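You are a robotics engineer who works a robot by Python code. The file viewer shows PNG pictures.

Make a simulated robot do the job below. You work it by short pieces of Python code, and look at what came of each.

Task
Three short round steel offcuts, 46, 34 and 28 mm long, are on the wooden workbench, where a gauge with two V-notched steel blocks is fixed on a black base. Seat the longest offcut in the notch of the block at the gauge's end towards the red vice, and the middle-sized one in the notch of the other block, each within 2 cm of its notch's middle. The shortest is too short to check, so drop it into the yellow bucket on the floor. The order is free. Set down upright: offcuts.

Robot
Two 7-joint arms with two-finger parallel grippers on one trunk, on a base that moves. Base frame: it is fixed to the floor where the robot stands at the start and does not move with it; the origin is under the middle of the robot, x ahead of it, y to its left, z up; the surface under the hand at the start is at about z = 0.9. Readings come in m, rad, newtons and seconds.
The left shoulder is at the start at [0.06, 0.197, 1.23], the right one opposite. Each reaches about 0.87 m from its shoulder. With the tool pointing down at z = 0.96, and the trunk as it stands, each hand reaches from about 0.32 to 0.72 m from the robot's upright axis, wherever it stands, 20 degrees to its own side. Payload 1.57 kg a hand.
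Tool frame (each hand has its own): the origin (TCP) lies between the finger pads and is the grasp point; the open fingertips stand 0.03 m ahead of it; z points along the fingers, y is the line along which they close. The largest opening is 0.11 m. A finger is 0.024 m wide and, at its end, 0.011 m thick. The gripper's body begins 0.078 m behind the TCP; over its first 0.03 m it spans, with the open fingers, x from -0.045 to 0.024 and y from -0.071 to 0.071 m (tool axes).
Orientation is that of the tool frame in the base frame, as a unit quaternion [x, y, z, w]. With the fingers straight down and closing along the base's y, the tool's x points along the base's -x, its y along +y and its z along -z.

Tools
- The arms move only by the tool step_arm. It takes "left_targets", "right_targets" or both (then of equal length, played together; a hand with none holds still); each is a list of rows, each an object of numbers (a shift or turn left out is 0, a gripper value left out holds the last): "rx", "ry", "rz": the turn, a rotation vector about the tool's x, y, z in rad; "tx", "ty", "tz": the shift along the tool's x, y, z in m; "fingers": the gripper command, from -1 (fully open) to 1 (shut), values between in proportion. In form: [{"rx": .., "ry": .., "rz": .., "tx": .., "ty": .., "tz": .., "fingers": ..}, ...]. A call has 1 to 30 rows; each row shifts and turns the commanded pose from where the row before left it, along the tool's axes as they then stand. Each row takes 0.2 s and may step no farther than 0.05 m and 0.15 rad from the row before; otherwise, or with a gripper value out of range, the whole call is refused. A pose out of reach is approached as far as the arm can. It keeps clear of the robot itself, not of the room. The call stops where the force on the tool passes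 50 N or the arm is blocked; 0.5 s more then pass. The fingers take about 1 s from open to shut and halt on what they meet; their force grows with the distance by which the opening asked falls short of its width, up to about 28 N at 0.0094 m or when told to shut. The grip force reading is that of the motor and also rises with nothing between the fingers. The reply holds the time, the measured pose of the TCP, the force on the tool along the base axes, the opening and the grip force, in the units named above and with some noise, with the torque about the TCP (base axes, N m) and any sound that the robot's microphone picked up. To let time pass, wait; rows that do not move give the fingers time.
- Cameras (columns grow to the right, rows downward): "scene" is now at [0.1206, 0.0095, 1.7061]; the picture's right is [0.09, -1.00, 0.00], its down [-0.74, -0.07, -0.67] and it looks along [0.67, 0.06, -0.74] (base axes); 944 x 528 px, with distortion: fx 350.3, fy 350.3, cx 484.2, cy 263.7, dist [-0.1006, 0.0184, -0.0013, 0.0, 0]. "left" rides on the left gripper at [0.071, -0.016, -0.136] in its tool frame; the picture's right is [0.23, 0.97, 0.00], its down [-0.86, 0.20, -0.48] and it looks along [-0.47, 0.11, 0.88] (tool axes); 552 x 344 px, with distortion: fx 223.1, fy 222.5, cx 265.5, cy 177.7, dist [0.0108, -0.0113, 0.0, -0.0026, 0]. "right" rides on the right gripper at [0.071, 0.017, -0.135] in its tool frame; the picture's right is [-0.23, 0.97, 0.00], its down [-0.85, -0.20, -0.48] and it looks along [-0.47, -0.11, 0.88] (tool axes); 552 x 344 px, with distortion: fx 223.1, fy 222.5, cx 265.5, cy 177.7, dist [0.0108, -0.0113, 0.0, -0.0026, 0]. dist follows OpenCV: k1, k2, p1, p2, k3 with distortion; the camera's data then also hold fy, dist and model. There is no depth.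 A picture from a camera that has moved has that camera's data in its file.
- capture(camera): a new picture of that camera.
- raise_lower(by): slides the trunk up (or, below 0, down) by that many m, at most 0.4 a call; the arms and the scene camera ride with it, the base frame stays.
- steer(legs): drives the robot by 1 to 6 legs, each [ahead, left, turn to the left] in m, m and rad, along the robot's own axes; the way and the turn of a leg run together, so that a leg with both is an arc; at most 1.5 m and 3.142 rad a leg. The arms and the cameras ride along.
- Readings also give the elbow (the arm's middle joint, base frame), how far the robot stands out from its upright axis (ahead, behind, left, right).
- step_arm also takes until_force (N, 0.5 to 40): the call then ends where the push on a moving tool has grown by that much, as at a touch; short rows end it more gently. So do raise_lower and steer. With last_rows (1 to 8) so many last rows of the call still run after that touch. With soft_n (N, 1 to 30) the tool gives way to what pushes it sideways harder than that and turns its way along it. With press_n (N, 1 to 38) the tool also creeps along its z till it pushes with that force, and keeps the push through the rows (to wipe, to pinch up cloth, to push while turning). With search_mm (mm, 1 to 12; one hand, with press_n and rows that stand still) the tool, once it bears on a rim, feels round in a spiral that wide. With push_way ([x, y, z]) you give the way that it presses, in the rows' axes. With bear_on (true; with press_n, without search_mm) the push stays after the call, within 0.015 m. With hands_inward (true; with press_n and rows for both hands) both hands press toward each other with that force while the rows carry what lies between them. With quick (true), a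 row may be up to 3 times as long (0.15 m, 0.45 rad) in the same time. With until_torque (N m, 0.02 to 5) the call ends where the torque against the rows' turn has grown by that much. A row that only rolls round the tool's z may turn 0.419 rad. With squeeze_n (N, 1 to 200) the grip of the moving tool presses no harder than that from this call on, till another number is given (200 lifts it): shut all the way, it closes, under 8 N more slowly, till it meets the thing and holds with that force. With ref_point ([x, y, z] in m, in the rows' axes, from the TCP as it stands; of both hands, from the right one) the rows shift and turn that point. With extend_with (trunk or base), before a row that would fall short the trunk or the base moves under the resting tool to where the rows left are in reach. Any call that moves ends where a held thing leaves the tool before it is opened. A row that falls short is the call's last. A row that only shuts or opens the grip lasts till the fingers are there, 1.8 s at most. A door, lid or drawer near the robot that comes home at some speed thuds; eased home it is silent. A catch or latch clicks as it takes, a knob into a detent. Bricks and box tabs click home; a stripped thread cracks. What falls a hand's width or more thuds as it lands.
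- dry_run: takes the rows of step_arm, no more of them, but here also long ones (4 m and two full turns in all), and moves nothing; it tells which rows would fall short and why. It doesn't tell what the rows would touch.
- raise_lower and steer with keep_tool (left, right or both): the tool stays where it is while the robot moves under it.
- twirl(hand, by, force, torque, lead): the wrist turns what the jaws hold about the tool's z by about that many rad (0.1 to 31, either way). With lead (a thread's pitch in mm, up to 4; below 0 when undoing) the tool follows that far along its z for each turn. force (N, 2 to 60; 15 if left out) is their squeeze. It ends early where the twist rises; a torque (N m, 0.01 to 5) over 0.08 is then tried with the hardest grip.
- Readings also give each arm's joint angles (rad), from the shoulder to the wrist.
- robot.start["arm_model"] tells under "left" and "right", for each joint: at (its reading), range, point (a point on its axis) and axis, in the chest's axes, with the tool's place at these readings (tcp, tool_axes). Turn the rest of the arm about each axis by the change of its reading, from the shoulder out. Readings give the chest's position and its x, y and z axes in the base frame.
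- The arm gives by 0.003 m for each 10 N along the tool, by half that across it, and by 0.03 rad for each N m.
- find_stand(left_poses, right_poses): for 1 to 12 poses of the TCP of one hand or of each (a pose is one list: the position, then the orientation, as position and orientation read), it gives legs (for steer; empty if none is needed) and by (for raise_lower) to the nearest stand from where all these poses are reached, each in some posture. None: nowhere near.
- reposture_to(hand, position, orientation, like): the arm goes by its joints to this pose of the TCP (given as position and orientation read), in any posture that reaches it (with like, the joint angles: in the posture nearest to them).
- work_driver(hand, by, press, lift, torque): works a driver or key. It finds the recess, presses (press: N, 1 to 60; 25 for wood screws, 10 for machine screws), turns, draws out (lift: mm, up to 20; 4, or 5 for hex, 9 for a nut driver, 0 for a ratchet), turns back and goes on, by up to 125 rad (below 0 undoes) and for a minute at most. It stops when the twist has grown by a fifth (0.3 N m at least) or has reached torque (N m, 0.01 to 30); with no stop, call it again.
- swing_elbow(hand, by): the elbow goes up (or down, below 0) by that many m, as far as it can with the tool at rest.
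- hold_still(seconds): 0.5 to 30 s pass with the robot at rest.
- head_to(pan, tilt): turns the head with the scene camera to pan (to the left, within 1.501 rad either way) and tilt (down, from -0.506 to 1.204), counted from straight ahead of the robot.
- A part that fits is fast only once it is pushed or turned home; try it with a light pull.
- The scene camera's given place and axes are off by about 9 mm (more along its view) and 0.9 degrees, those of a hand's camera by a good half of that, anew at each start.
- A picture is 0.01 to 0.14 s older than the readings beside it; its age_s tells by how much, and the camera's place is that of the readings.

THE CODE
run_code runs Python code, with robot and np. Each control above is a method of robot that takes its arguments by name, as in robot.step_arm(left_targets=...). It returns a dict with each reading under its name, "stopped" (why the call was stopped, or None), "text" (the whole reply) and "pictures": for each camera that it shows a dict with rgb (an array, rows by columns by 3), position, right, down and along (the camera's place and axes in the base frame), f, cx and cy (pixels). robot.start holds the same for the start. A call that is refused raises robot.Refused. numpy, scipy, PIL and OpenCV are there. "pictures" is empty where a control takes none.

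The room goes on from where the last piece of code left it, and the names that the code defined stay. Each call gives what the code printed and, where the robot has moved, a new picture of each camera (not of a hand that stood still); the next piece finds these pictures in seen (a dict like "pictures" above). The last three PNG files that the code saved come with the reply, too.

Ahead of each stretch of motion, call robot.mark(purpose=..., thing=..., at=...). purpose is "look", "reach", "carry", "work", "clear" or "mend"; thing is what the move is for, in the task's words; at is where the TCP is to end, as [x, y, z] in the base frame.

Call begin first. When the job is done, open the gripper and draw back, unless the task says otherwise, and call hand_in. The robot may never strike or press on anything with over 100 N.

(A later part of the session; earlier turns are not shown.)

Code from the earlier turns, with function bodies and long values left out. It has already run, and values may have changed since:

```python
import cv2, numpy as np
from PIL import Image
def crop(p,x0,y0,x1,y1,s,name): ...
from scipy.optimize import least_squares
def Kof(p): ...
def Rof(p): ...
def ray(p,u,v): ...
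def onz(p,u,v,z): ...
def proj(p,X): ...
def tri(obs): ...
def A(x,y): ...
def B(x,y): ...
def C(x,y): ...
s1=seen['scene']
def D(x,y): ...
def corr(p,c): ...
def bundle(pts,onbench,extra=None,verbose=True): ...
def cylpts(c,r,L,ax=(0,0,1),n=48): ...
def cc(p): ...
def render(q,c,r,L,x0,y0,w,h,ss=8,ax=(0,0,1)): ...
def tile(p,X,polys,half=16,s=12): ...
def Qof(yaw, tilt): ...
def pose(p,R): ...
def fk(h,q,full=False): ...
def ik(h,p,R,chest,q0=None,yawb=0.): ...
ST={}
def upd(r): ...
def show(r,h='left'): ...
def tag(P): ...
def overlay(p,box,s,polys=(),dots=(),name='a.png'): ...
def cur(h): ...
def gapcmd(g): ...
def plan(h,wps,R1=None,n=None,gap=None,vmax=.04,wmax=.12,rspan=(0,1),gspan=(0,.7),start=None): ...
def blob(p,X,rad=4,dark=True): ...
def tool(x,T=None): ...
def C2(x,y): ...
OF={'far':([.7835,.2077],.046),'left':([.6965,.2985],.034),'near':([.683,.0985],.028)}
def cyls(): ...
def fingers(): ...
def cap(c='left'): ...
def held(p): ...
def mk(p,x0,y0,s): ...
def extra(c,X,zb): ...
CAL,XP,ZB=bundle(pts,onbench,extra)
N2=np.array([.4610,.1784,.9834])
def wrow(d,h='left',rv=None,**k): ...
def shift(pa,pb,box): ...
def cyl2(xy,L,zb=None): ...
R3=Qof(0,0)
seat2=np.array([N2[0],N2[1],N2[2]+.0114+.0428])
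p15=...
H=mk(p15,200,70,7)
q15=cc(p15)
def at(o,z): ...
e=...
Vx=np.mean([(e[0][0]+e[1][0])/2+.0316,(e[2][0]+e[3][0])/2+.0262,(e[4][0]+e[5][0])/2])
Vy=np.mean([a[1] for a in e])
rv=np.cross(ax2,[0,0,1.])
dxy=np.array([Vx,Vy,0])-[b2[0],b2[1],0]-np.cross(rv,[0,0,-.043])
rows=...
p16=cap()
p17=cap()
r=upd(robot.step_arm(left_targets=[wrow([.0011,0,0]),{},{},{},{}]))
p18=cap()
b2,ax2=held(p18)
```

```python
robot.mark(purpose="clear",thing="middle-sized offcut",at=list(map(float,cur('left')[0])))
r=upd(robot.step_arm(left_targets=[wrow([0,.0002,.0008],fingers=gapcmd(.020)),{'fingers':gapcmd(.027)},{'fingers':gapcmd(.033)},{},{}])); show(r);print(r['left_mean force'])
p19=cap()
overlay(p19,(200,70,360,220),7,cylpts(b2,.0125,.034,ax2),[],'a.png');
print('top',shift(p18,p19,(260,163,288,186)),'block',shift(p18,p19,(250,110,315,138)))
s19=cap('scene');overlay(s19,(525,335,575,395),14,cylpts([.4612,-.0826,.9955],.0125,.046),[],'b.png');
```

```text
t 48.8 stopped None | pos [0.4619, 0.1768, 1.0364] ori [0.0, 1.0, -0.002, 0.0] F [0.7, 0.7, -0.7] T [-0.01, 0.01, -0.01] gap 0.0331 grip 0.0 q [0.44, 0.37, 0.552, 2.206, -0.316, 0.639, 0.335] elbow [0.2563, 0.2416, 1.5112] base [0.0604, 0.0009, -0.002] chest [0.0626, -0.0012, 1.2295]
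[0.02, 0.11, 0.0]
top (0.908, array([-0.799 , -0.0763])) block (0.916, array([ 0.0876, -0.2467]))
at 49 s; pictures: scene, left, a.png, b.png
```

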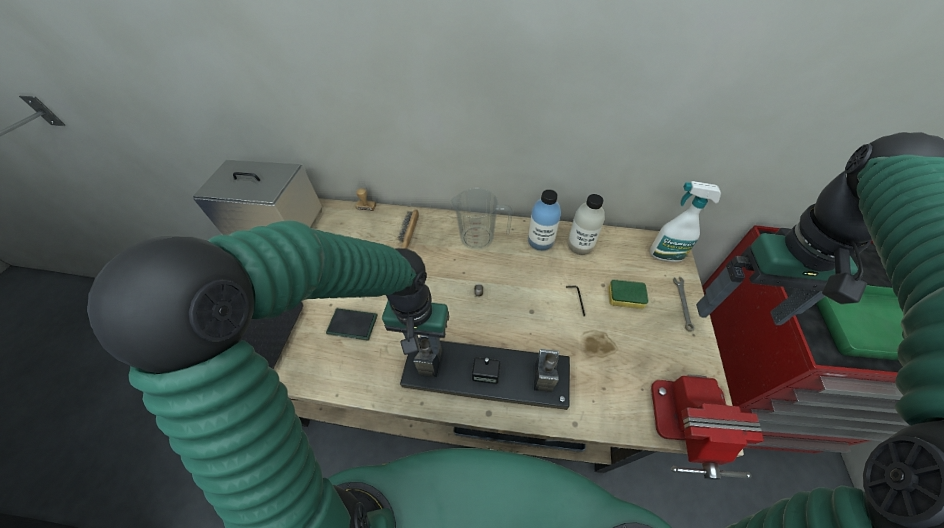

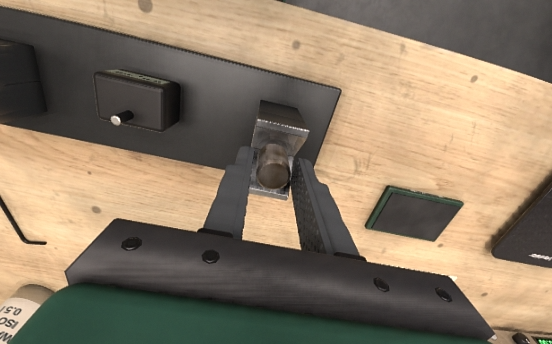

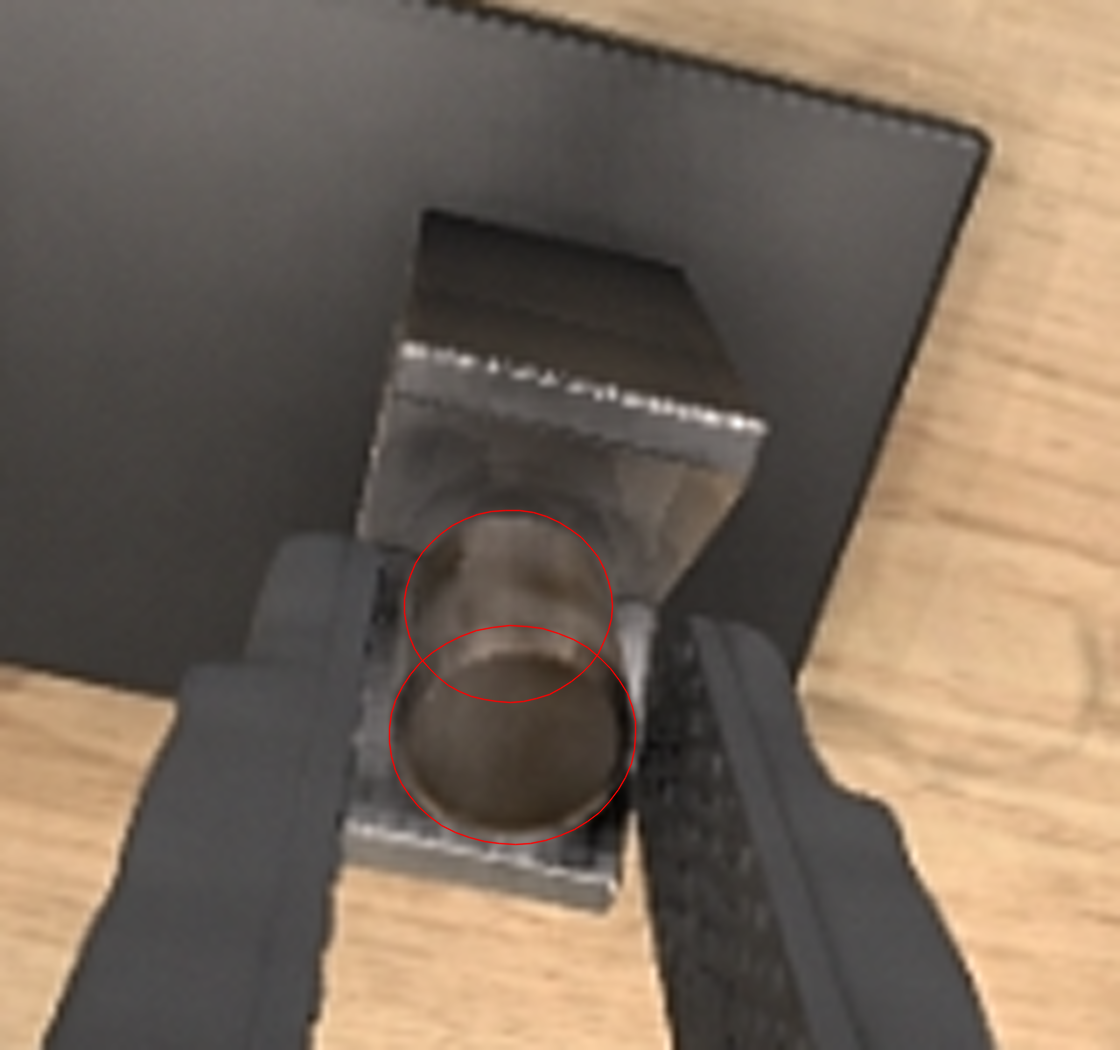

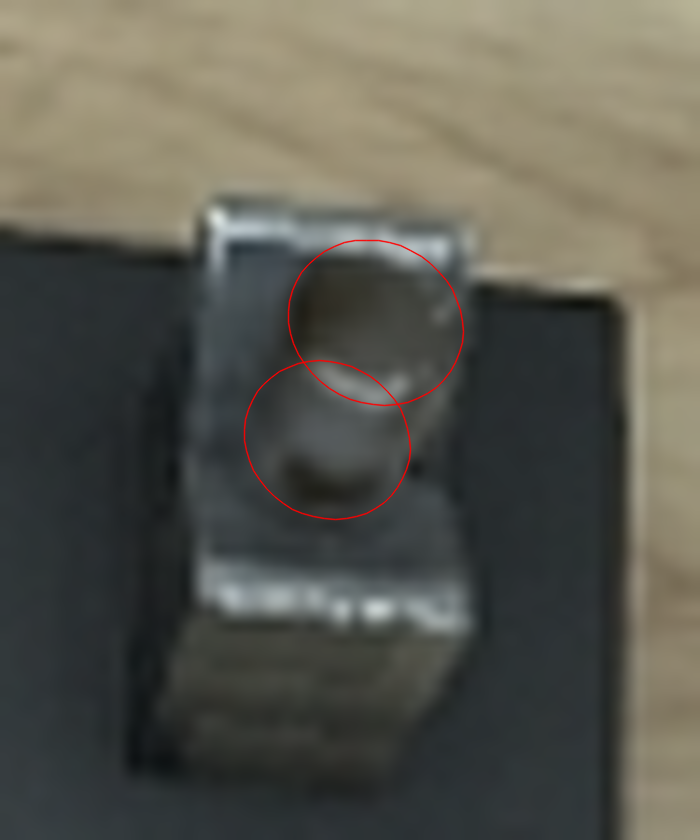

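```python
p0,R0=cur('left')
rowsA=[{'fingers':gapcmd(.044)}]+[wrow(d,fingers=gapcmd(g)) for d,g in (([0,0,.006],.052),([0,0,.014],.056),([0,0,.02],.056),([0.002,0,.016],.056))]
G3=np.array([.6825,.099,ZB+.039])
robot.mark(purpose="clear",thing="middle-sized offcut",at=list(map(float,p0+[0,0,.056])))
r=upd(robot.step_arm(left_targets=rowsA)); show(r)
p20=cap()
rowsB=plan('left',[[.53,.152,1.10],[.65,.108,1.05],G3+[0,0,.058]],R3,vmax=.038)
robot.mark(purpose="reach",thing="shortest offcut",at=list(map(float,G3)))
r=upd(robot.step_arm(left_targets=rowsB)); show(r)
p21=cap()
overlay(p20,(220,50,340,200),6,cylpts(b2,.0125,.034,ax2),[],'b.png')
overlay(p21,(190,60,370,220),6,cyl2(*OF['near'])+fingers(),[],'a.png');
```

```text
t 50.5 stopped None | pos [0.4639, 0.1774, 1.0926] ori [0.0, 1.0, -0.002, -0.001] F [-0.6, -0.6, 0.6] T [-0.02, 0.03, 0.03] gap 0.0558 grip 0.0 q [0.503, 0.236, 0.613, 2.147, -0.182, 0.808, 0.222] elbow [0.2198, 0.2273, 1.5264] base [0.0604, 0.0009, -0.002] chest [0.0627, -0.0013, 1.2295]
t 53.3 stopped None | pos [0.6807, 0.0984, 1.0002] ori [0.001, 1.0, 0.0, 0.0] F [-0.1, -0.3, 0.1] T [-0.04, 0.0, 0.01] gap 0.0558 grip 0.1 q [0.061, 1.045, 0.461, 1.094, -0.449, 1.093, 0.4] elbow [0.404, 0.2001, 1.3572] base [0.0604, 0.0009, -0.002] chest [0.0634, -0.0014, 1.2296]
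at 53 s; pictures: scene, left, b.png, a.png
```

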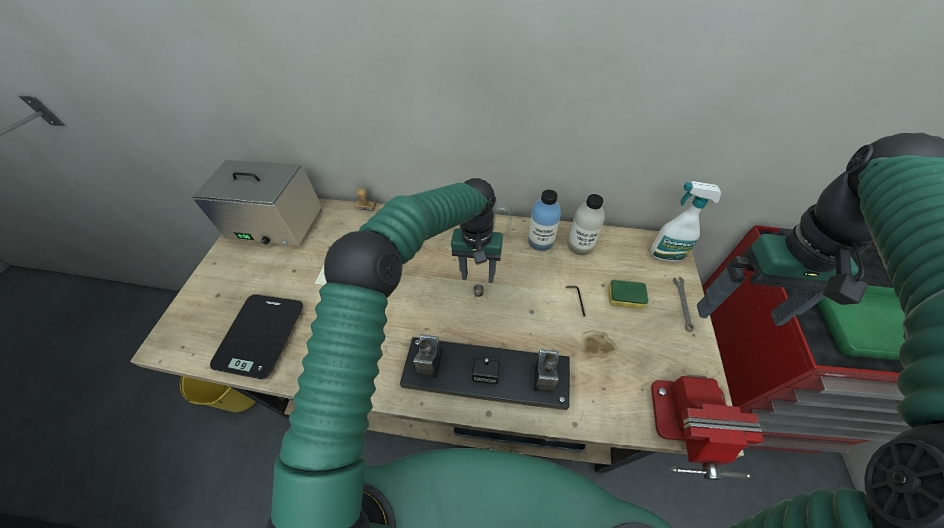

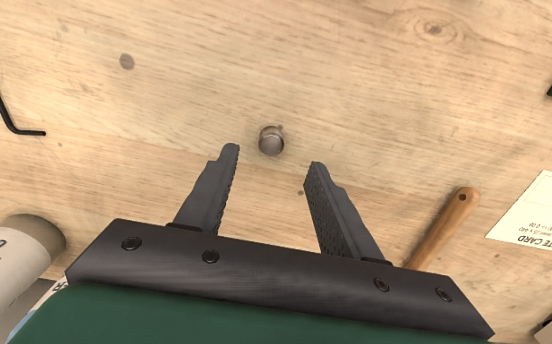

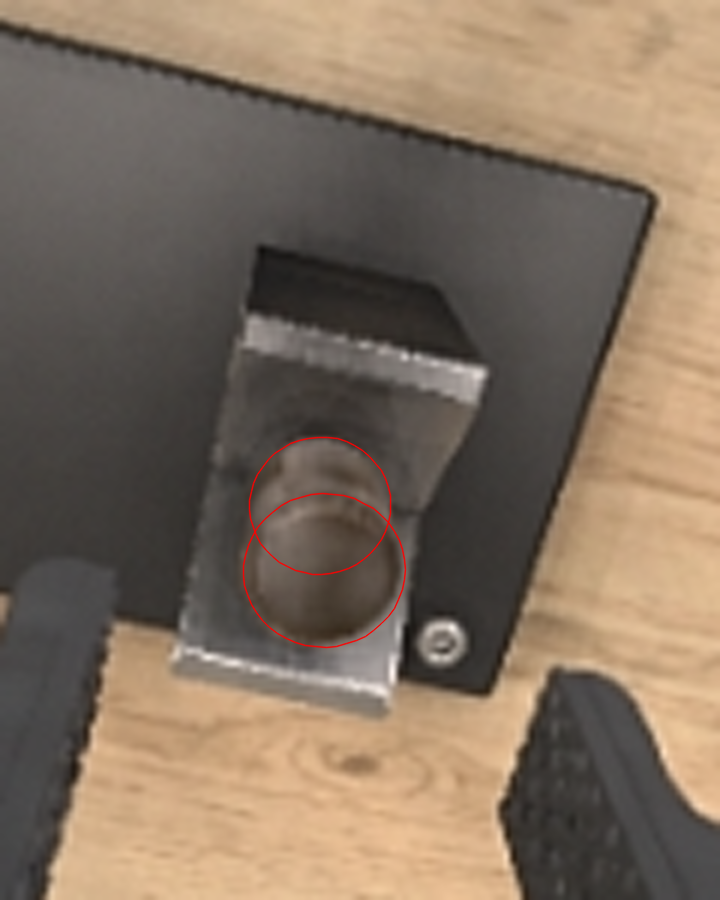

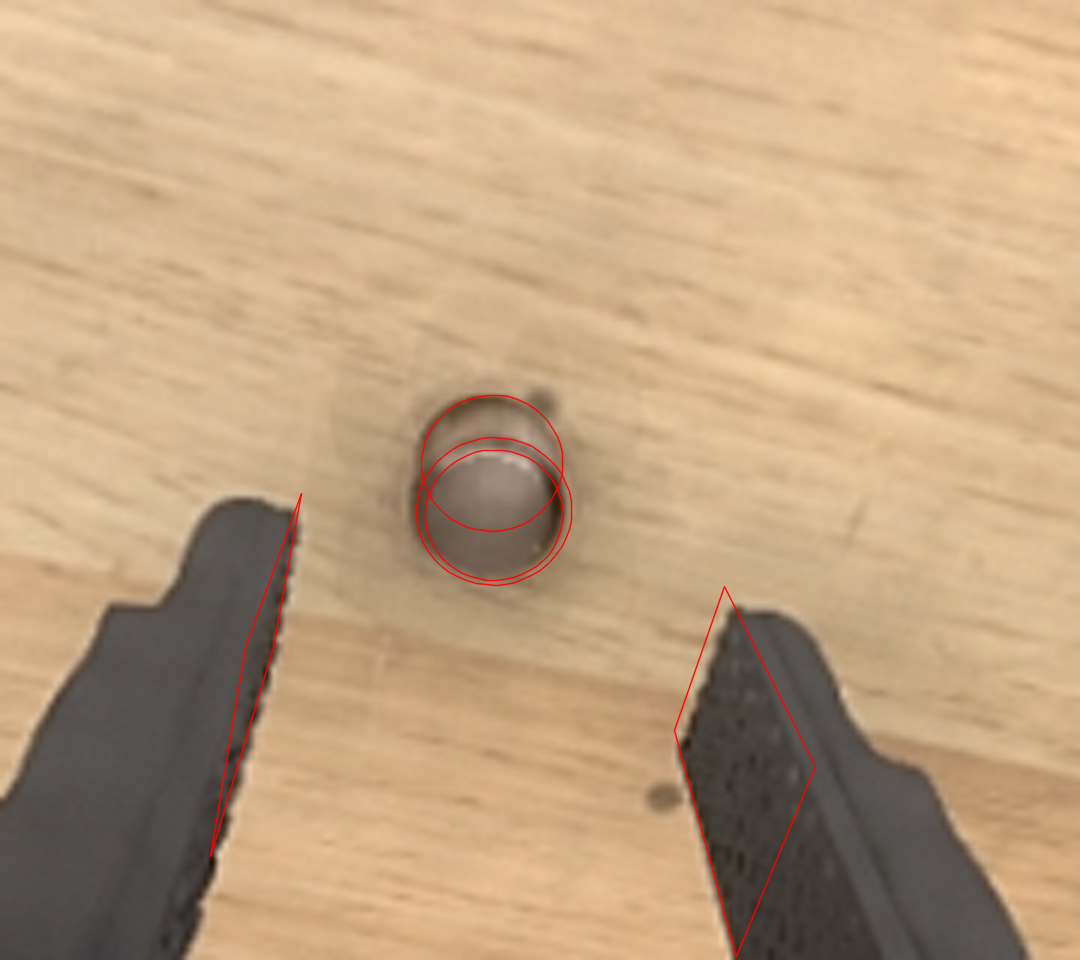

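```python
G3=np.array([.6818,.0977,ZB+.039])
robot.mark(purpose="reach",thing="shortest offcut",at=list(map(float,G3)))
rows=plan('left',[G3],R3,gap=.042,vmax=.02,gspan=(.3,1))+[{},{'fingers':gapcmd(.027)},{'fingers':1.0}]
r=upd(robot.step_arm(left_targets=rows)); show(r)
s22=cap('scene')
crop(s22,160,350,290,430,8,'a.png')
crop(s1,0,0,420,420,3,'b.png')
```

```text
t 55.6 stopped None | pos [0.6825, 0.0988, 0.9399] ori [-0.001, 1.0, -0.002, 0.001] F [-1.0, 1.2, 1.6] T [0.05, 0.03, -0.02] gap 0.0239 grip 27.3 q [0.038, 1.159, 0.426, 1.07, -0.464, 0.997, 0.403] elbow [0.4172, 0.1969, 1.3252] base [0.0604, 0.0009, -0.002] chest [0.0633, -0.0012, 1.2296]
at 56 s; pictures: scene, left, a.png, b.png
```

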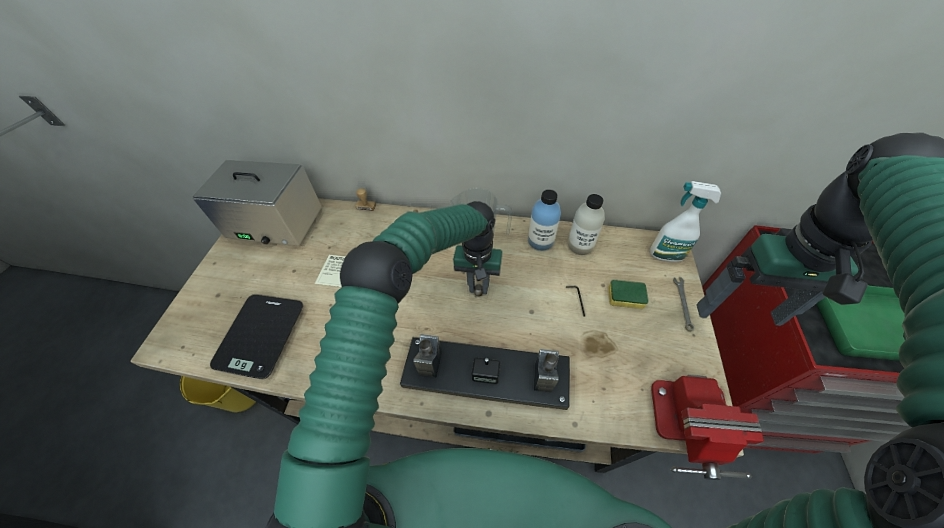

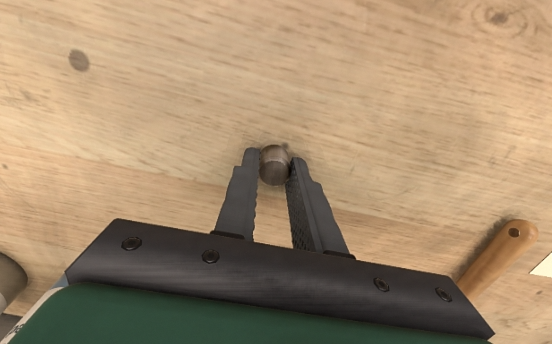

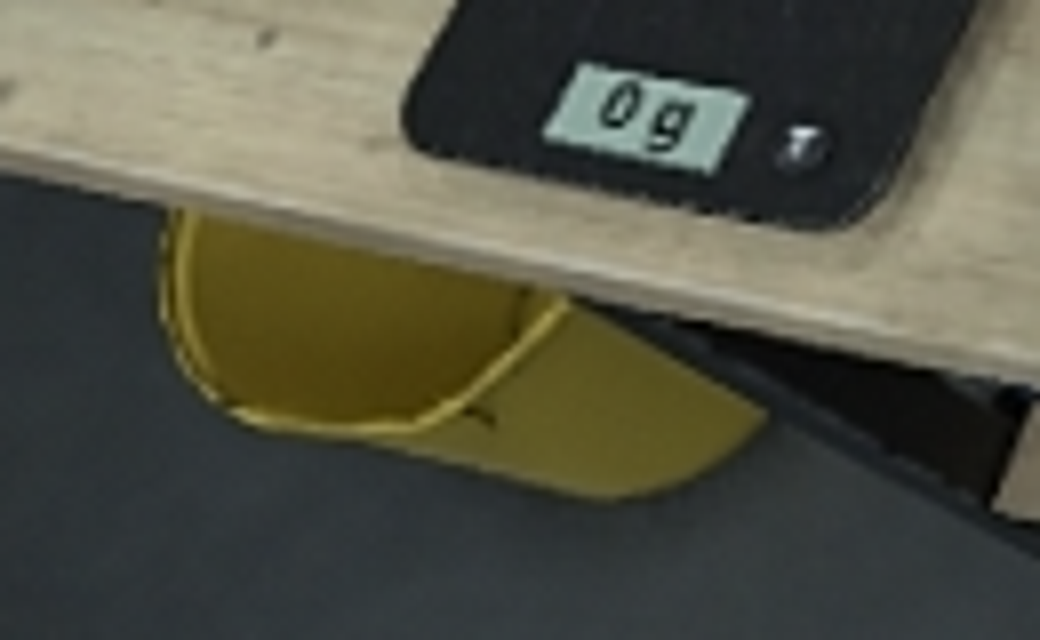

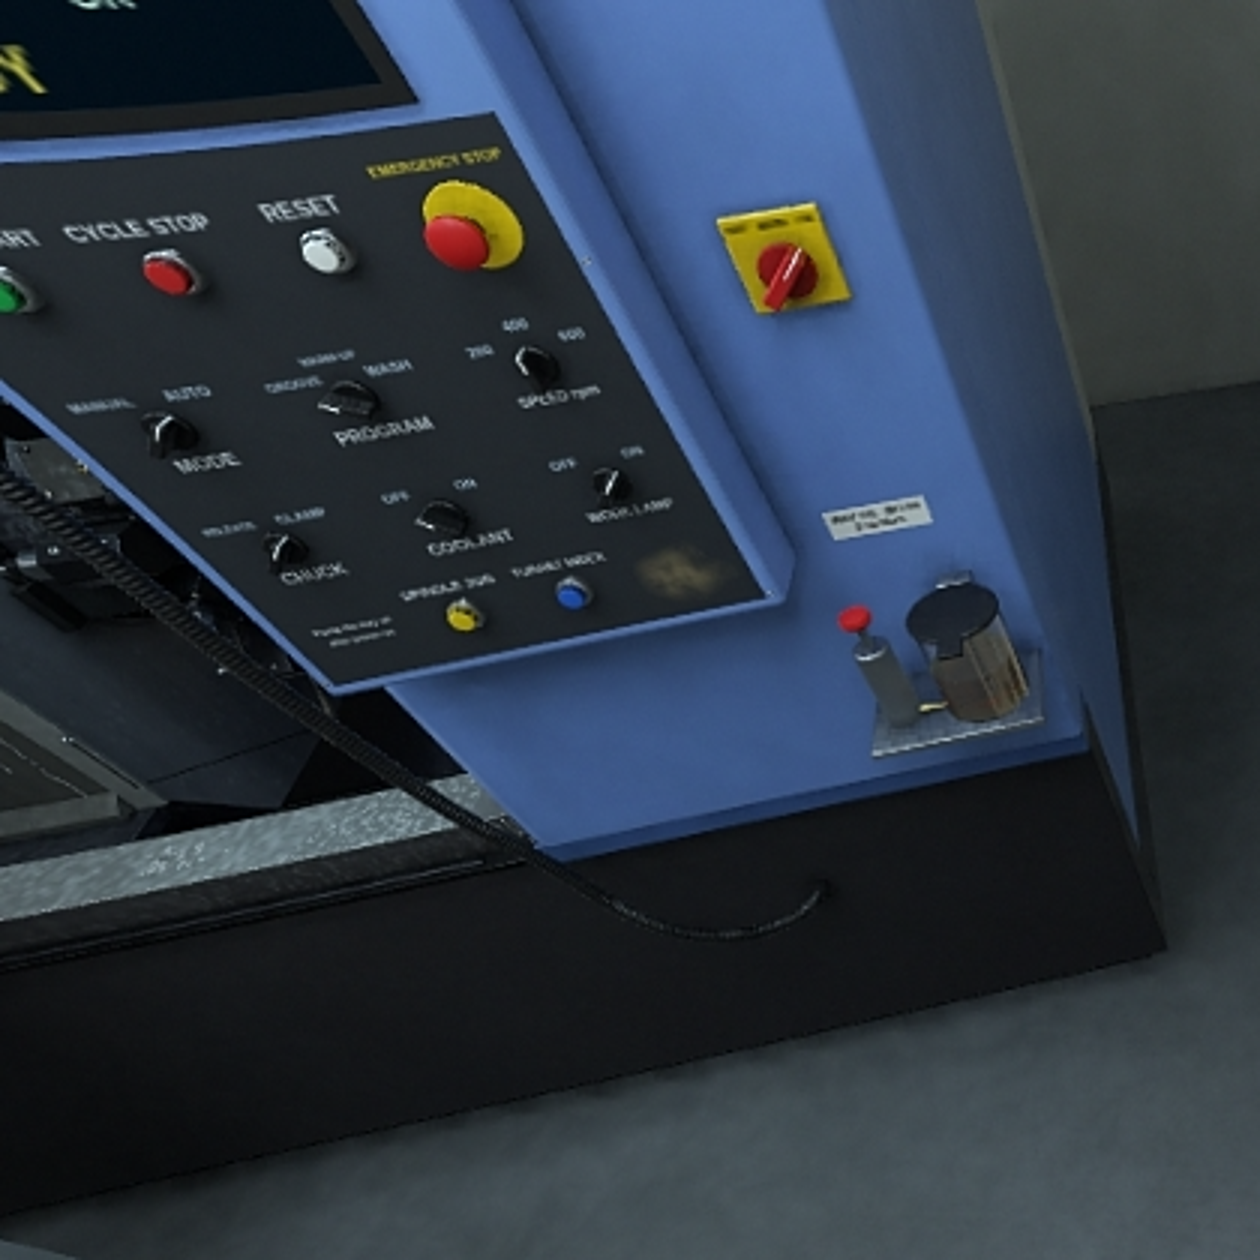

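```python
Ja=mk(s1,440,190,7);Jb=mk(s22,160,350,8)
rim=[Ja(*a) for a in((425,394),(370,397),(310,425),(272,470),(260,525),(280,590),(335,636),(400,648),(465,645))]+[Jb(*a) for a in((186,220),(180,290),(200,365),(250,418),(330,428),(410,425),(480,385),(560,308))]
bot=[Ja(*a) for a in((305,745),(340,785),(400,808),(455,805))]+[Jb(*a) for a in((610,500),(670,487),(720,460),(765,418))]
def fb(x):
    o=[np.linalg.norm(onz(cc(p),u,v,x[3])[:2]-x[:2])-x[2] for p,u,v in rim]+[np.linalg.norm(onz(cc(p),u,v,0)[:2]-x[:2])-x[4] for p,u,v in bot]
    return np.array(o)
s=least_squares(fb,[.48,1.29,.13,.25,.1]);print(s.x,np.abs(s.fun).max());BK=s.x
print('bench corner',onz(cc(s22),131,360,.901),onz(cc(s1),493,217,.901))
K=mk(s1,0,0,3)
for z in(.55,.6,.65,.7):print('oil shelf',z,onz(cc(s1),*K(875,755)[1:],z),onz(cc(s1),*K(1043,718)[1:],z),onz(cc(s1),*K(1038,650)[1:],z))
print('lathe corner',onz(cc(s1),388,317,0))
for by,dz,z in((.80,0,1.02),(.80,-.38,.64),(.80,-.38,.28),(.80,-.38,.22),(.78,-.38,.25)):
    q,e,P=ik('left',[BK[0],BK[1],z],Qof(0.3,0),np.array([.045,by,1.229+dz]));print(by,dz,z,q.round(2),round(e,4),P[3].round(2),P[5].round(2))
q,e,P=ik('right',[.46,-.32,1.43],Qof(0,0),np.array([.063,0,1.229]));print(q.round(2),e,P[3])
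```

```text
[0.4983 1.2851 0.1348 0.2522 0.104 ] 0.005455689630455701
bench corner [0.3452 0.9656 0.901 ] [0.3427 0.9635 0.901 ]
oil shelf 0.55 [-0.5076  1.3882  0.55  ] [-0.2437  1.3936  0.55  ] [-0.2477  1.5653  0.55  ]
oil shelf 0.6 [-0.4834  1.3321  0.6   ] [-0.2309  1.3373  0.6   ] [-0.2348  1.5016  0.6   ]
oil shelf 0.65 [-0.4593  1.2761  0.65  ] [-0.2181  1.281   0.65  ] [-0.2218  1.438   0.65  ]
oil shelf 0.7 [-0.4351  1.2201  0.7   ] [-0.2053  1.2248  0.7   ] [-0.2088  1.3743  0.7   ]
lathe corner [-0.1752  1.2847  0.    ]
0.8 0 1.02 [ 0.56  0.73 -0.1   1.56  0.09  0.86 -0.39] 0.0 [0.3  1.12 1.44] [0.5  1.29 1.26]
0.8 -0.38 0.64 [ 0.56  0.73 -0.1   1.56  0.09  0.86 -0.39] 0.0 [0.3  1.12 1.06] [0.5  1.29 0.88]
0.8 -0.38 0.28 [ 0.61  1.71 -0.03  0.9   0.06  0.53 -0.36] 0.0 [0.35 1.17 0.77] [0.5  1.29 0.52]
0.8 -0.38 0.22 [ 0.62  2.13 -0.06  0.23  0.07  0.79 -0.34] 0.0004 [0.3  1.14 0.66] [0.5  1.28 0.46]
0.78 -0.38 0.25 [ 0.65  1.92 -0.04  0.54  0.05  0.68 -0.38] 0.0 [0.32 1.15 0.71] [0.5  1.29 0.49]
[ 0.11  0.16 -0.29  1.06  0.05  1.93 -0.38] 3.4471461427349347e-07 [ 0.2023 -0.218   1.531 ]
at 56 s; pictures: none, as the robot has not moved
```

```python
R4=Qof(.3,0)
rowsL=plan('left',[[.68,.105,.99],[.66,.24,1.05],[.58,.42,1.05],[.514,.485,1.03]],R4,vmax=.04)
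rowsR=plan('right',[[.50,-.30,1.42]],Qof(0,.3),n=len(rowsL))
d=robot.dry_run(left_targets=rowsL,right_targets=rowsR)['text'];print(len(rowsL),d)
if 'every row is in reach' in d:
    robot.mark(purpose="carry",thing="shortest offcut",at=[float(BK[0]),float(BK[1]),0.26])
    r=upd(robot.step_arm(left_targets=rowsL,right_targets=rowsR)); show(r);show(r,'right');print(r['stands out'])
    if r['stopped'] is None and r['left_finger_gap']>.02:
        r=upd(robot.steer(legs=[[-.016,.80,0]]));show(r)
        r=upd(robot.head_to(pan=0.75,tilt=1.05));print(r['text'])
```

```text
20 every row is in reach
t 60.8 stopped None | pos [0.5154, 0.4844, 1.0297] ori [-0.145, 0.989, 0.0, 0.0] F [1.0, 0.6, -1.3] T [0.05, -0.01, -0.02] gap 0.0239 grip 28.2 q [0.925, 0.733, 0.421, 1.573, -0.353, 0.911, -0.089] elbow [0.2734, 0.3723, 1.4386] base [0.0604, 0.0009, -0.002] chest [0.063, 0.0007, 1.229]
t 60.8 stopped None | pos [0.4999, -0.299, 1.4187] ori [0.0, 0.989, 0.0, 0.147] F [-0.2, -0.3, -0.3] T [0.04, -0.04, -0.02] gap 0.1098 grip 0.1 q [0.035, -0.012, -0.286, 1.326, 0.091, 1.543, -0.311] elbow [0.1496, -0.2092, 1.5411] base [0.0604, 0.0009, -0.002] chest [0.063, 0.0007, 1.229]
[0.507, 0.312, 0.545, 0.37]
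t 65.0 stopped None | pos [0.5026, 1.2895, 1.0312] ori [-0.144, 0.99, -0.001, 0.0] F [-0.2, -0.3, -1.4] T [0.0, 0.02, 0.02] gap 0.0239 grip 27.1 q [0.92, 0.726, 0.422, 1.58, -0.353, 0.909, -0.082] elbow [0.2605, 1.1754, 1.4405] base [0.0456, 0.8027, -0.003] chest [0.0489, 0.8117, 1.2282]
clock: 66.4
left_position: [0.5023, 1.289, 1.0317]
left_orientation: [-0.144, 0.99, 0.0, 0.0]
left_contact_force: [0.7, 0.3, -0.6]
left_wrist_torque: [0.02, 0.01, -0.02]
left_finger_gap: 0.0239
left_grip_force: 27.8
left_joint angles: [0.923, 0.733, 0.421, 1.573, -0.353, 0.911, -0.089]
left_elbow: [0.2528, 1.1771, 1.4412]
right_position: [0.4841, 0.5042, 1.4199]
right_orientation: [0.001, 0.989, 0.0, 0.147]
right_contact_force: [0.2, 0.5, -0.1]
right_wrist_torque: [-0.01, 0.01, -0.01]
right_finger_gap: 0.1098
right_grip_force: 0.0
right_joint angles: [0.035, -0.014, -0.286, 1.328, 0.089, 1.543, -0.311]
right_elbow: [0.1353, 0.5972, 1.5397]
trunk travel left (down, up): [-0.725, 0.265]
robot x, y, heading: [0.0457, 0.8022, -0.003]
stands out: [0.507, 0.313, 0.545, 0.369]
chest position: [0.0493, 0.8054, 1.2298]
chest axes: [[1.0, -0.0018, -0.0019], [0.0018, 1.0, -0.0012], [0.0019, 0.0012, 1.0]]
head pan, tilt: [0.75, 1.049]
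at 66 s; pictures: scene, right, left
```

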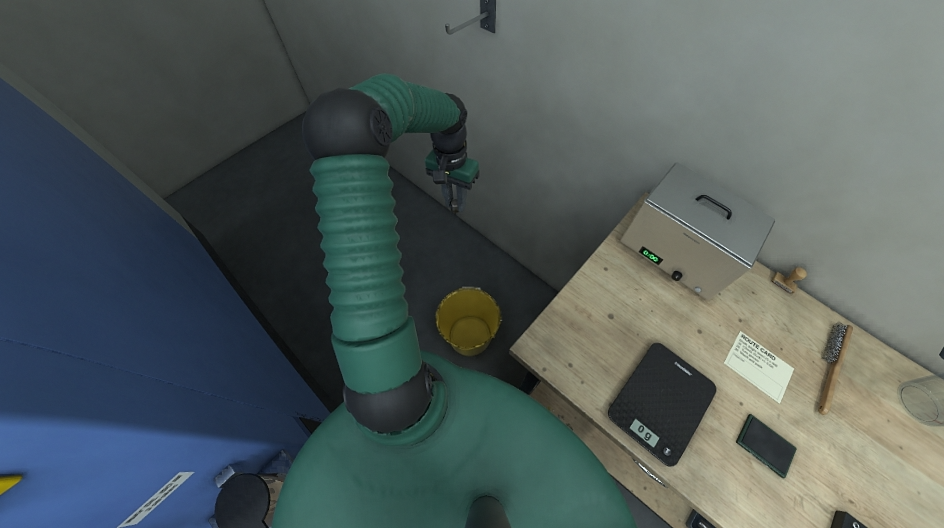

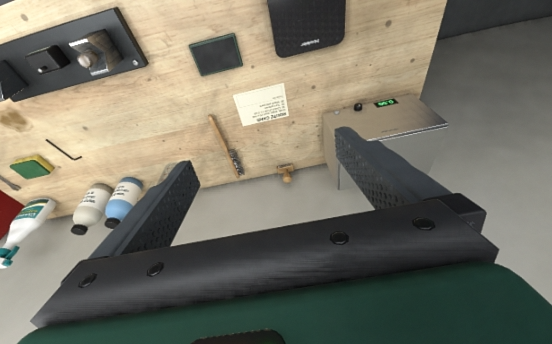

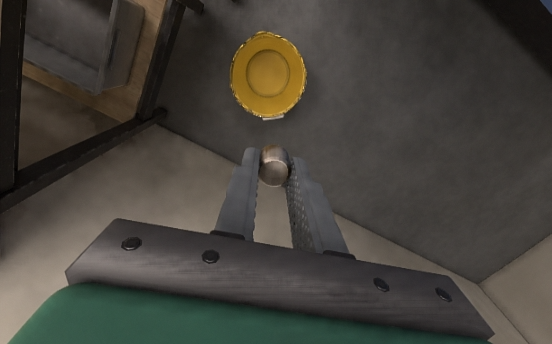

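```python
P23=tag(seen)
t=np.linspace(0,2*np.pi,60);ring=lambda R,z:np.c_[BK[0]+R*np.cos(t),BK[1]+R*np.sin(t),0*t+z]
a=overlay(P23['left'],(210,15,330,135),6,[ring(BK[2],BK[3]),ring(BK[4],0)],[],None)
c=overlay(P23['scene'],(410,260,530,380),6,[ring(BK[2],BK[3]),ring(BK[4],0)],[],None)
Image.fromarray(np.hstack([a,c])).save('a.png')
crop(P23['right'],0,0,170,120,6,'b.png')
for z in(1.0,1.1,1.2,1.3):print('chest front (base at x 0.06)',z,onz(cc(s22),490,448,z),' now',onz(cc(P23['scene']),590,450,z),onz(cc(P23['scene']),520,390,z))
print('corner',onz(cc(P23['scene']),510,350,.901))
corner=np.array([.344,.965,.88]);q0=ST['left_joint angles']
def segd(a,b,p):
    u=np.clip((p-a)@(b-a)/((b-a)@(b-a)),0,1);return np.linalg.norm(a+u*(b-a)-p)
for z in(.65,.5,.4,.3,.26):
    q0,e,P=ik('left',[BK[0],BK[1],z],R4,np.array([.049,.805,1.229-.38]),q0);print(z,q0.round(2),round(e,4),P[3].round(2),round(segd(P[1],P[3],corner),3),round(segd(P[3],P[5],corner),3))
```

```text
chest front (base at x 0.06) 1.0 [0.2861 0.0181 1.    ]  now [0.2681 0.7221 1.    ] [0.2667 0.886  1.    ]
chest front (base at x 0.06) 1.1 [0.2706 0.0177 1.1   ]  now [0.2484 0.7418 1.1   ] [0.2473 0.8822 1.1   ]
chest front (base at x 0.06) 1.2 [0.2551 0.0172 1.2   ]  now [0.2288 0.7616 1.2   ] [0.2278 0.8784 1.2   ]
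chest front (base at x 0.06) 1.3 [0.2396 0.0167 1.3   ]  now [0.2091 0.7814 1.3   ] [0.2084 0.8746 1.3   ]
corner [0.3401 0.9643 0.901 ]
0.65 [ 0.92  0.74  0.42  1.58 -0.35  0.9  -0.08] 0.0 [0.26 1.18 1.06] 0.213 0.277
0.5 [ 0.84  1.05  0.3   1.53 -0.45  0.63 -0.01] 0.0 [0.31 1.21 0.98] 0.198 0.26
0.4 [ 0.79  1.32  0.24  1.36 -0.48  0.52 -0.  ] 0.0 [0.33 1.22 0.9 ] 0.191 0.251
0.3 [ 0.77  1.64  0.24  1.04 -0.49  0.52 -0.05] 0.0 [0.33 1.21 0.8 ] 0.195 0.258
0.26 [ 0.75  1.8   0.26  0.83 -0.49  0.56 -0.09] 0.0 [0.33 1.2  0.75] 0.2 0.267
at 66 s; pictures: a.png, b.png
```

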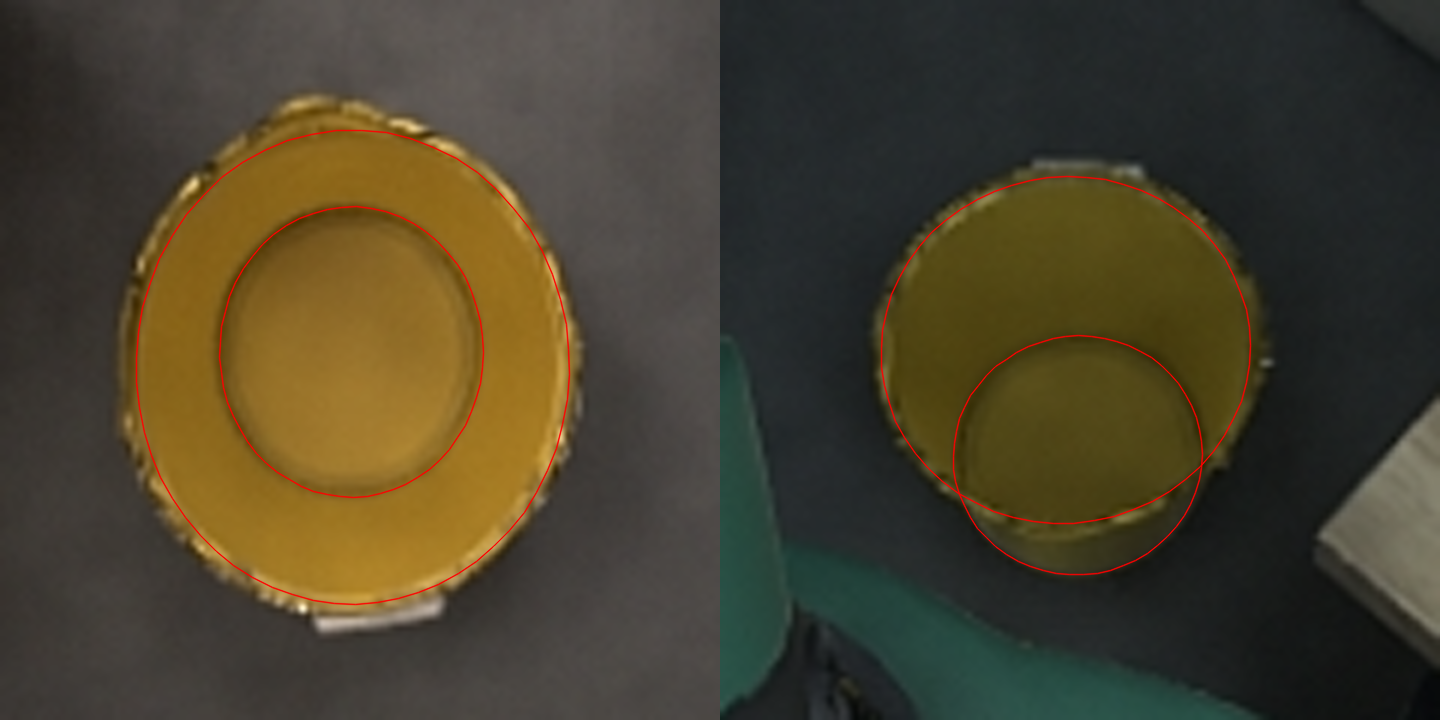

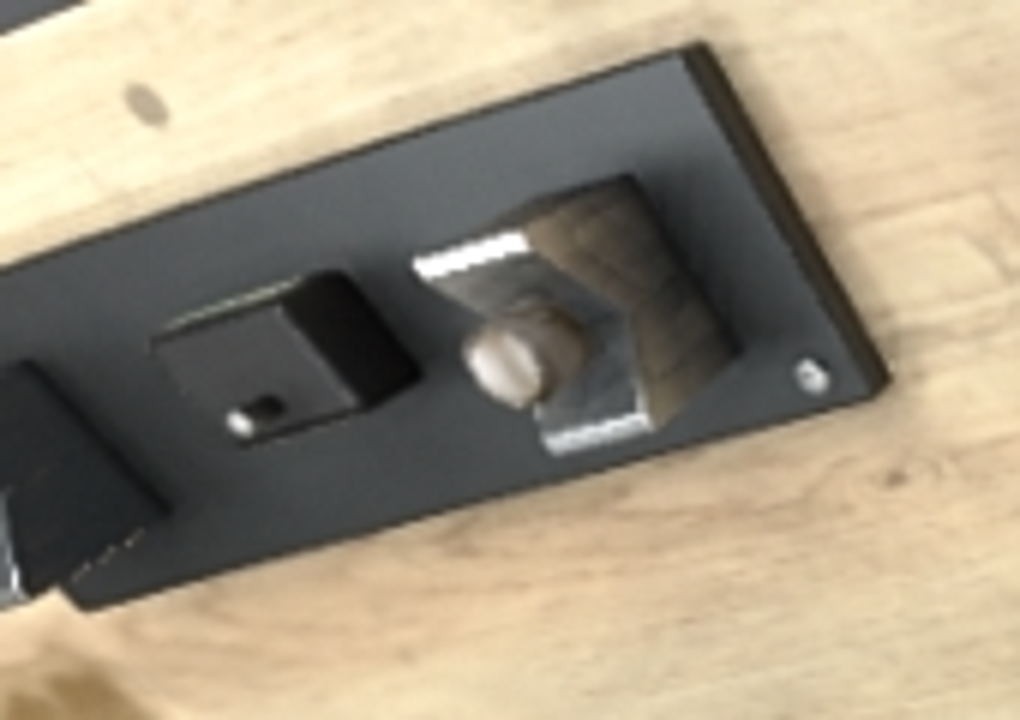

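```python
drop=[float(BK[0])-.005,float(BK[1])-.005,0.26]
robot.mark(purpose="carry",thing="shortest offcut",at=drop)
r=upd(robot.raise_lower(by=-0.37));show(r);show(r,'right');print(r['stands out'])
if r['stopped'] is None:
    rows=plan('left',[drop],R4,vmax=.042)
    d=robot.dry_run(left_targets=rows)['text'];print(len(rows),d)
    if 'every row is in reach' in d:
        r=upd(robot.step_arm(left_targets=rows));show(r);show(r,'right')
```

```text
t 71.4 stopped None | pos [0.5019, 1.2883, 0.6603] ori [-0.144, 0.99, 0.0, 0.0] F [0.2, -0.1, -1.1] T [0.0, 0.0, 0.01] gap 0.0239 grip 27.9 q [0.923, 0.733, 0.419, 1.569, -0.351, 0.915, -0.093] elbow [0.2586, 1.1754, 1.0681] base [0.0416, 0.8018, -0.006] chest [0.0471, 0.8042, 0.8588]
t 71.4 stopped None | pos [0.4849, 0.5043, 1.0517] ori [0.001, 0.989, 0.0, 0.147] F [-0.6, 0.1, -0.4] T [0.0, -0.01, -0.05] gap 0.1098 grip 0.1 q [0.01, -0.012, -0.311, 1.323, 0.089, 1.546, -0.311] elbow [0.1368, 0.596, 1.172] base [0.0416, 0.8018, -0.006] chest [0.0471, 0.8042, 0.8588]
[0.507, 0.313, 0.545, 0.37]
13 every row is in reach
t 75.1 stopped None | pos [0.4944, 1.2792, 0.2603] ori [-0.147, 0.989, 0.0, 0.0] F [0.0, 0.4, -0.8] T [0.01, 0.03, -0.02] gap 0.0239 grip 27.8 q [0.747, 1.803, 0.243, 0.85, -0.478, 0.531, -0.084] elbow [0.3276, 1.1937, 0.7546] base [0.0416, 0.8018, -0.006] chest [0.0476, 0.8056, 0.8604]
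t 75.1 stopped None | pos [0.4848, 0.5042, 1.0495] ori [0.001, 0.989, 0.0, 0.147] F [0.2, 0.5, 0.8] T [0.04, 0.0, 0.02] gap 0.1098 grip 0.0 q [0.01, -0.016, -0.309, 1.335, 0.089, 1.538, -0.311] elbow [0.1342, 0.5966, 1.1712] base [0.0416, 0.8018, -0.006] chest [0.0476, 0.8056, 0.8604]
at 75 s; pictures: scene, right, left
```

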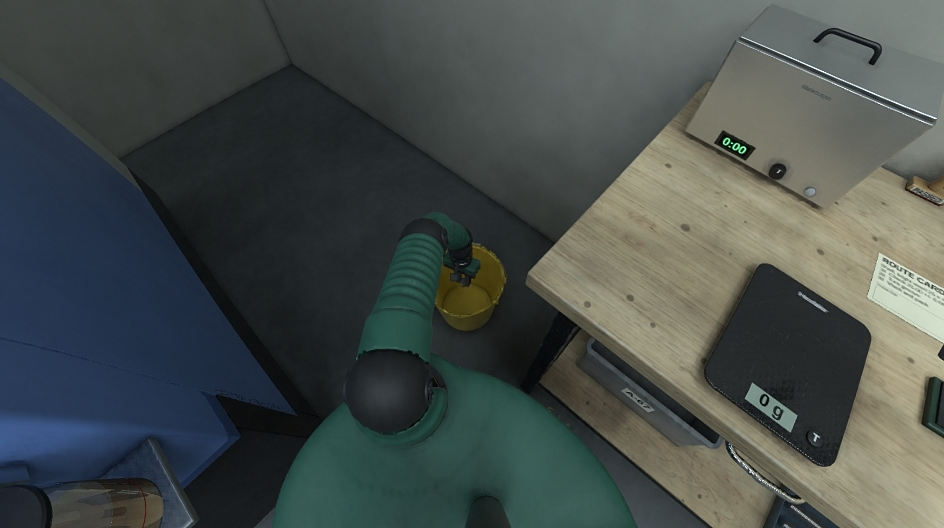

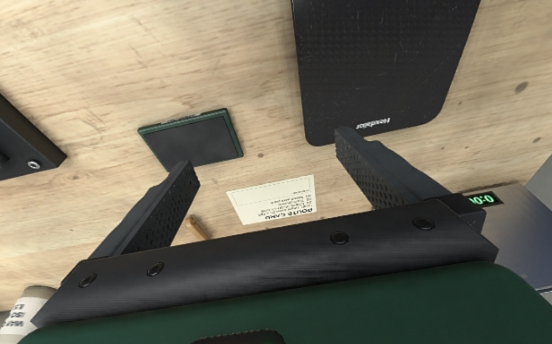

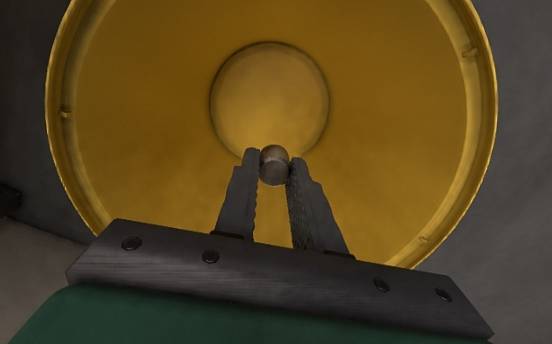

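```python
p0,_=cur('left');upz=p0+[-.01,-.01,.24]
robot.mark(purpose="clear",thing="shortest offcut",at=list(map(float,upz)))
rows=[{'fingers':gapcmd(.06)},{'fingers':-1.0},{}]+plan('left',[upz],R4,vmax=.042)
r=upd(robot.step_arm(left_targets=rows));print(r['text'])
p25=cap();crop(p25,190,0,350,150,6,'a.png')
```

```text
clock: 78.8
left_position: [0.4823, 1.2712, 0.5013]
left_orientation: [-0.153, 0.988, 0.001, 0.001]
left_contact_force: [-0.2, 0.7, -0.4]
left_wrist_torque: [0.01, -0.03, -0.02]
left_finger_gap: 0.1101
left_grip_force: 0.0
left_joint angles: [0.824, 1.014, 0.269, 1.639, -0.449, 0.545, 0.019]
left_elbow: [0.3042, 1.1988, 0.9947]
right_position: [0.4848, 0.5041, 1.0495]
right_orientation: [0.001, 0.989, 0.0, 0.147]
right_contact_force: [-0.2, -0.2, -0.4]
right_wrist_torque: [-0.03, 0.02, 0.02]
right_finger_gap: 0.1098
right_grip_force: 0.1
right_joint angles: [0.01, -0.01, -0.311, 1.319, 0.091, 1.548, -0.311]
right_elbow: [0.1371, 0.595, 1.1689]
left joints allow a turn about the tool's z of: [3.491, -4.014]
trunk travel left (down, up): [-0.355, 0.635]
robot x, y, heading: [0.0415, 0.8018, -0.006]
stands out: [0.488, 0.313, 0.539, 0.37]
chest position: [0.0477, 0.8047, 0.8572]
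chest axes: [[1.0, -0.0018, -0.0018], [0.0018, 1.0, -0.0009], [0.0018, 0.0009, 1.0]]
head pan, tilt: [0.75, 1.049]
heard: thud
at 79 s; pictures: scene, left, a.png
```

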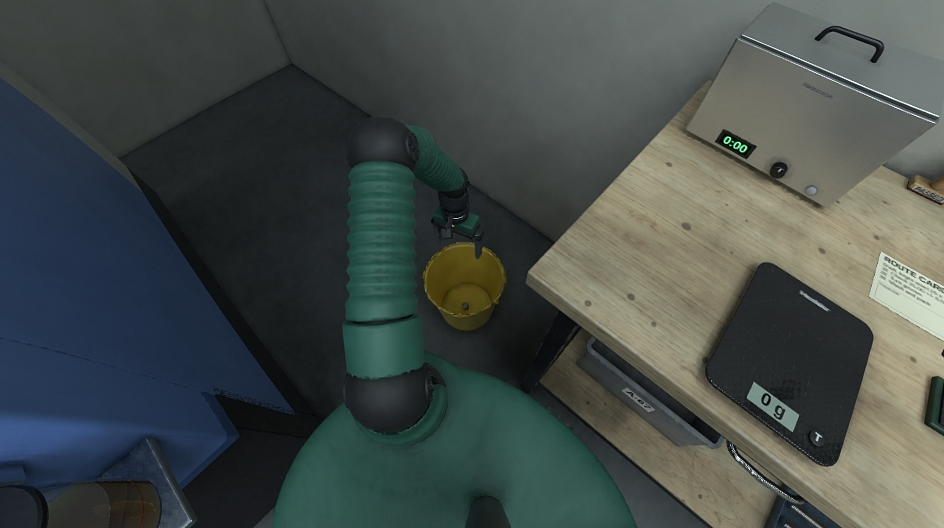

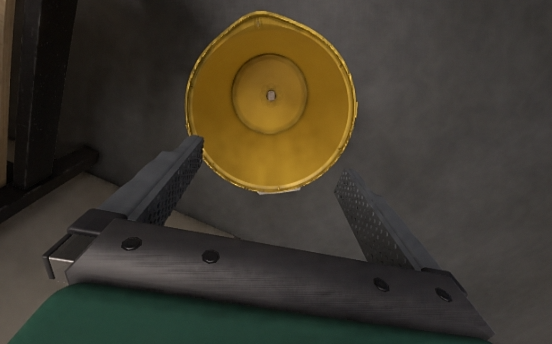

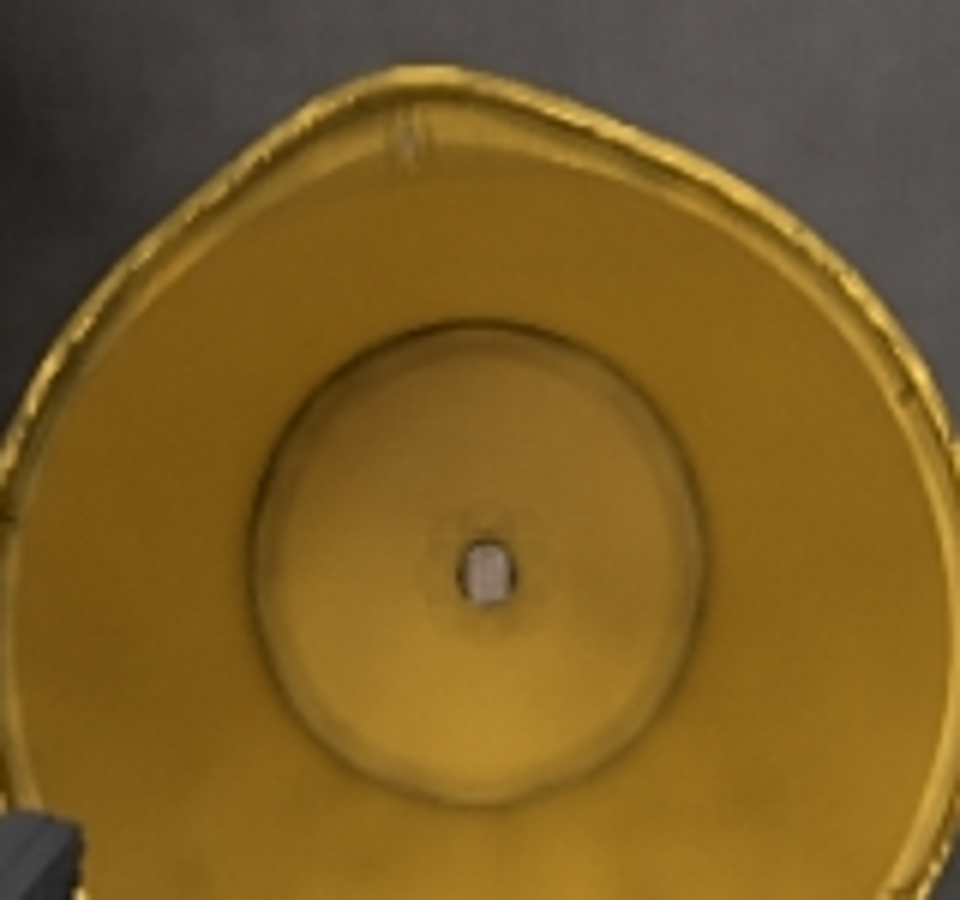

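```python
robot.mark(purpose="look",thing="offcuts in the gauge's notches",at=list(map(float,cur('left')[0])))
r=upd(robot.head_to(pan=-0.9,tilt=0.5));show(r)
s26=cap('scene');print(proj(cc(s26),[[.4612,-.0826,1.02],[.4612,.178,1.015]]))
```

```text
t 80.9 stopped None | pos [0.4826, 1.2712, 0.5011] ori [-0.152, 0.988, 0.0, 0.001] F [0.6, -1.3, -0.4] T [-0.02, 0.0, -0.01] gap 0.1101 grip 0.0 q [0.824, 1.016, 0.269, 1.637, -0.449, 0.546, 0.017] elbow [0.3042, 1.1988, 0.9947] base [0.0416, 0.8018, -0.006] chest [0.0477, 0.8047, 0.8572]
[[577.1695 228.4002]
 [524.4079 269.5397]]
at 81 s; pictures: scene
```

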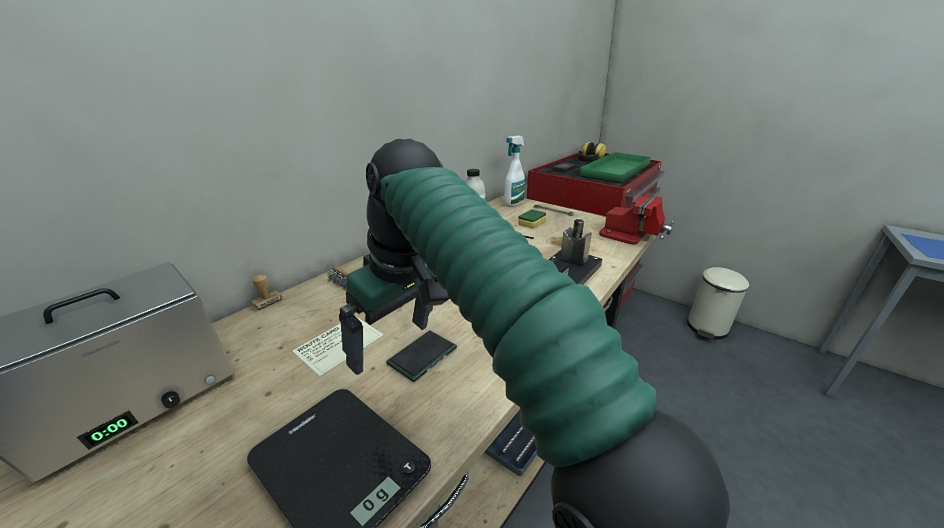

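```python
overlay(s26,(550,200,610,270),12,cylpts([.4612,-.0826,.9955],.0125,.046),[],'a.png')
robot.mark(purpose="clear",thing="yellow bucket",at=list(map(float,cur('left')[0]+[0,0,.37])))
r=upd(robot.raise_lower(by=0.37));show(r);print('heard' in r['text'])
p27=cap('right');overlay(p27,(0,0,170,120),6,cylpts([.4612,.178,.9955],.0125,.034),[XP[k] for k in XP if k.startswith('Lb')],'b.png')
s27=cap('scene');print(proj(cc(s27),[[.4612,-.0826,1.02],[.4612,.178,1.015]]))
```

```text
t 86.0 stopped None | pos [0.4844, 1.2702, 0.8687] ori [-0.152, 0.988, 0.0, 0.001] F [-0.4, 0.6, 0.5] T [-0.03, -0.01, -0.02] gap 0.1101 grip 0.1 q [0.833, 1.023, 0.283, 1.637, -0.475, 0.546, 0.038] elbow [0.3039, 1.2067, 1.3628] base [0.0415, 0.8018, -0.006] chest [0.0487, 0.8047, 1.2283]
False
[[562.3116 338.7245]
 [516.7555 392.7595]]
at 86 s; pictures: scene, right, left, a.png, b.png
```

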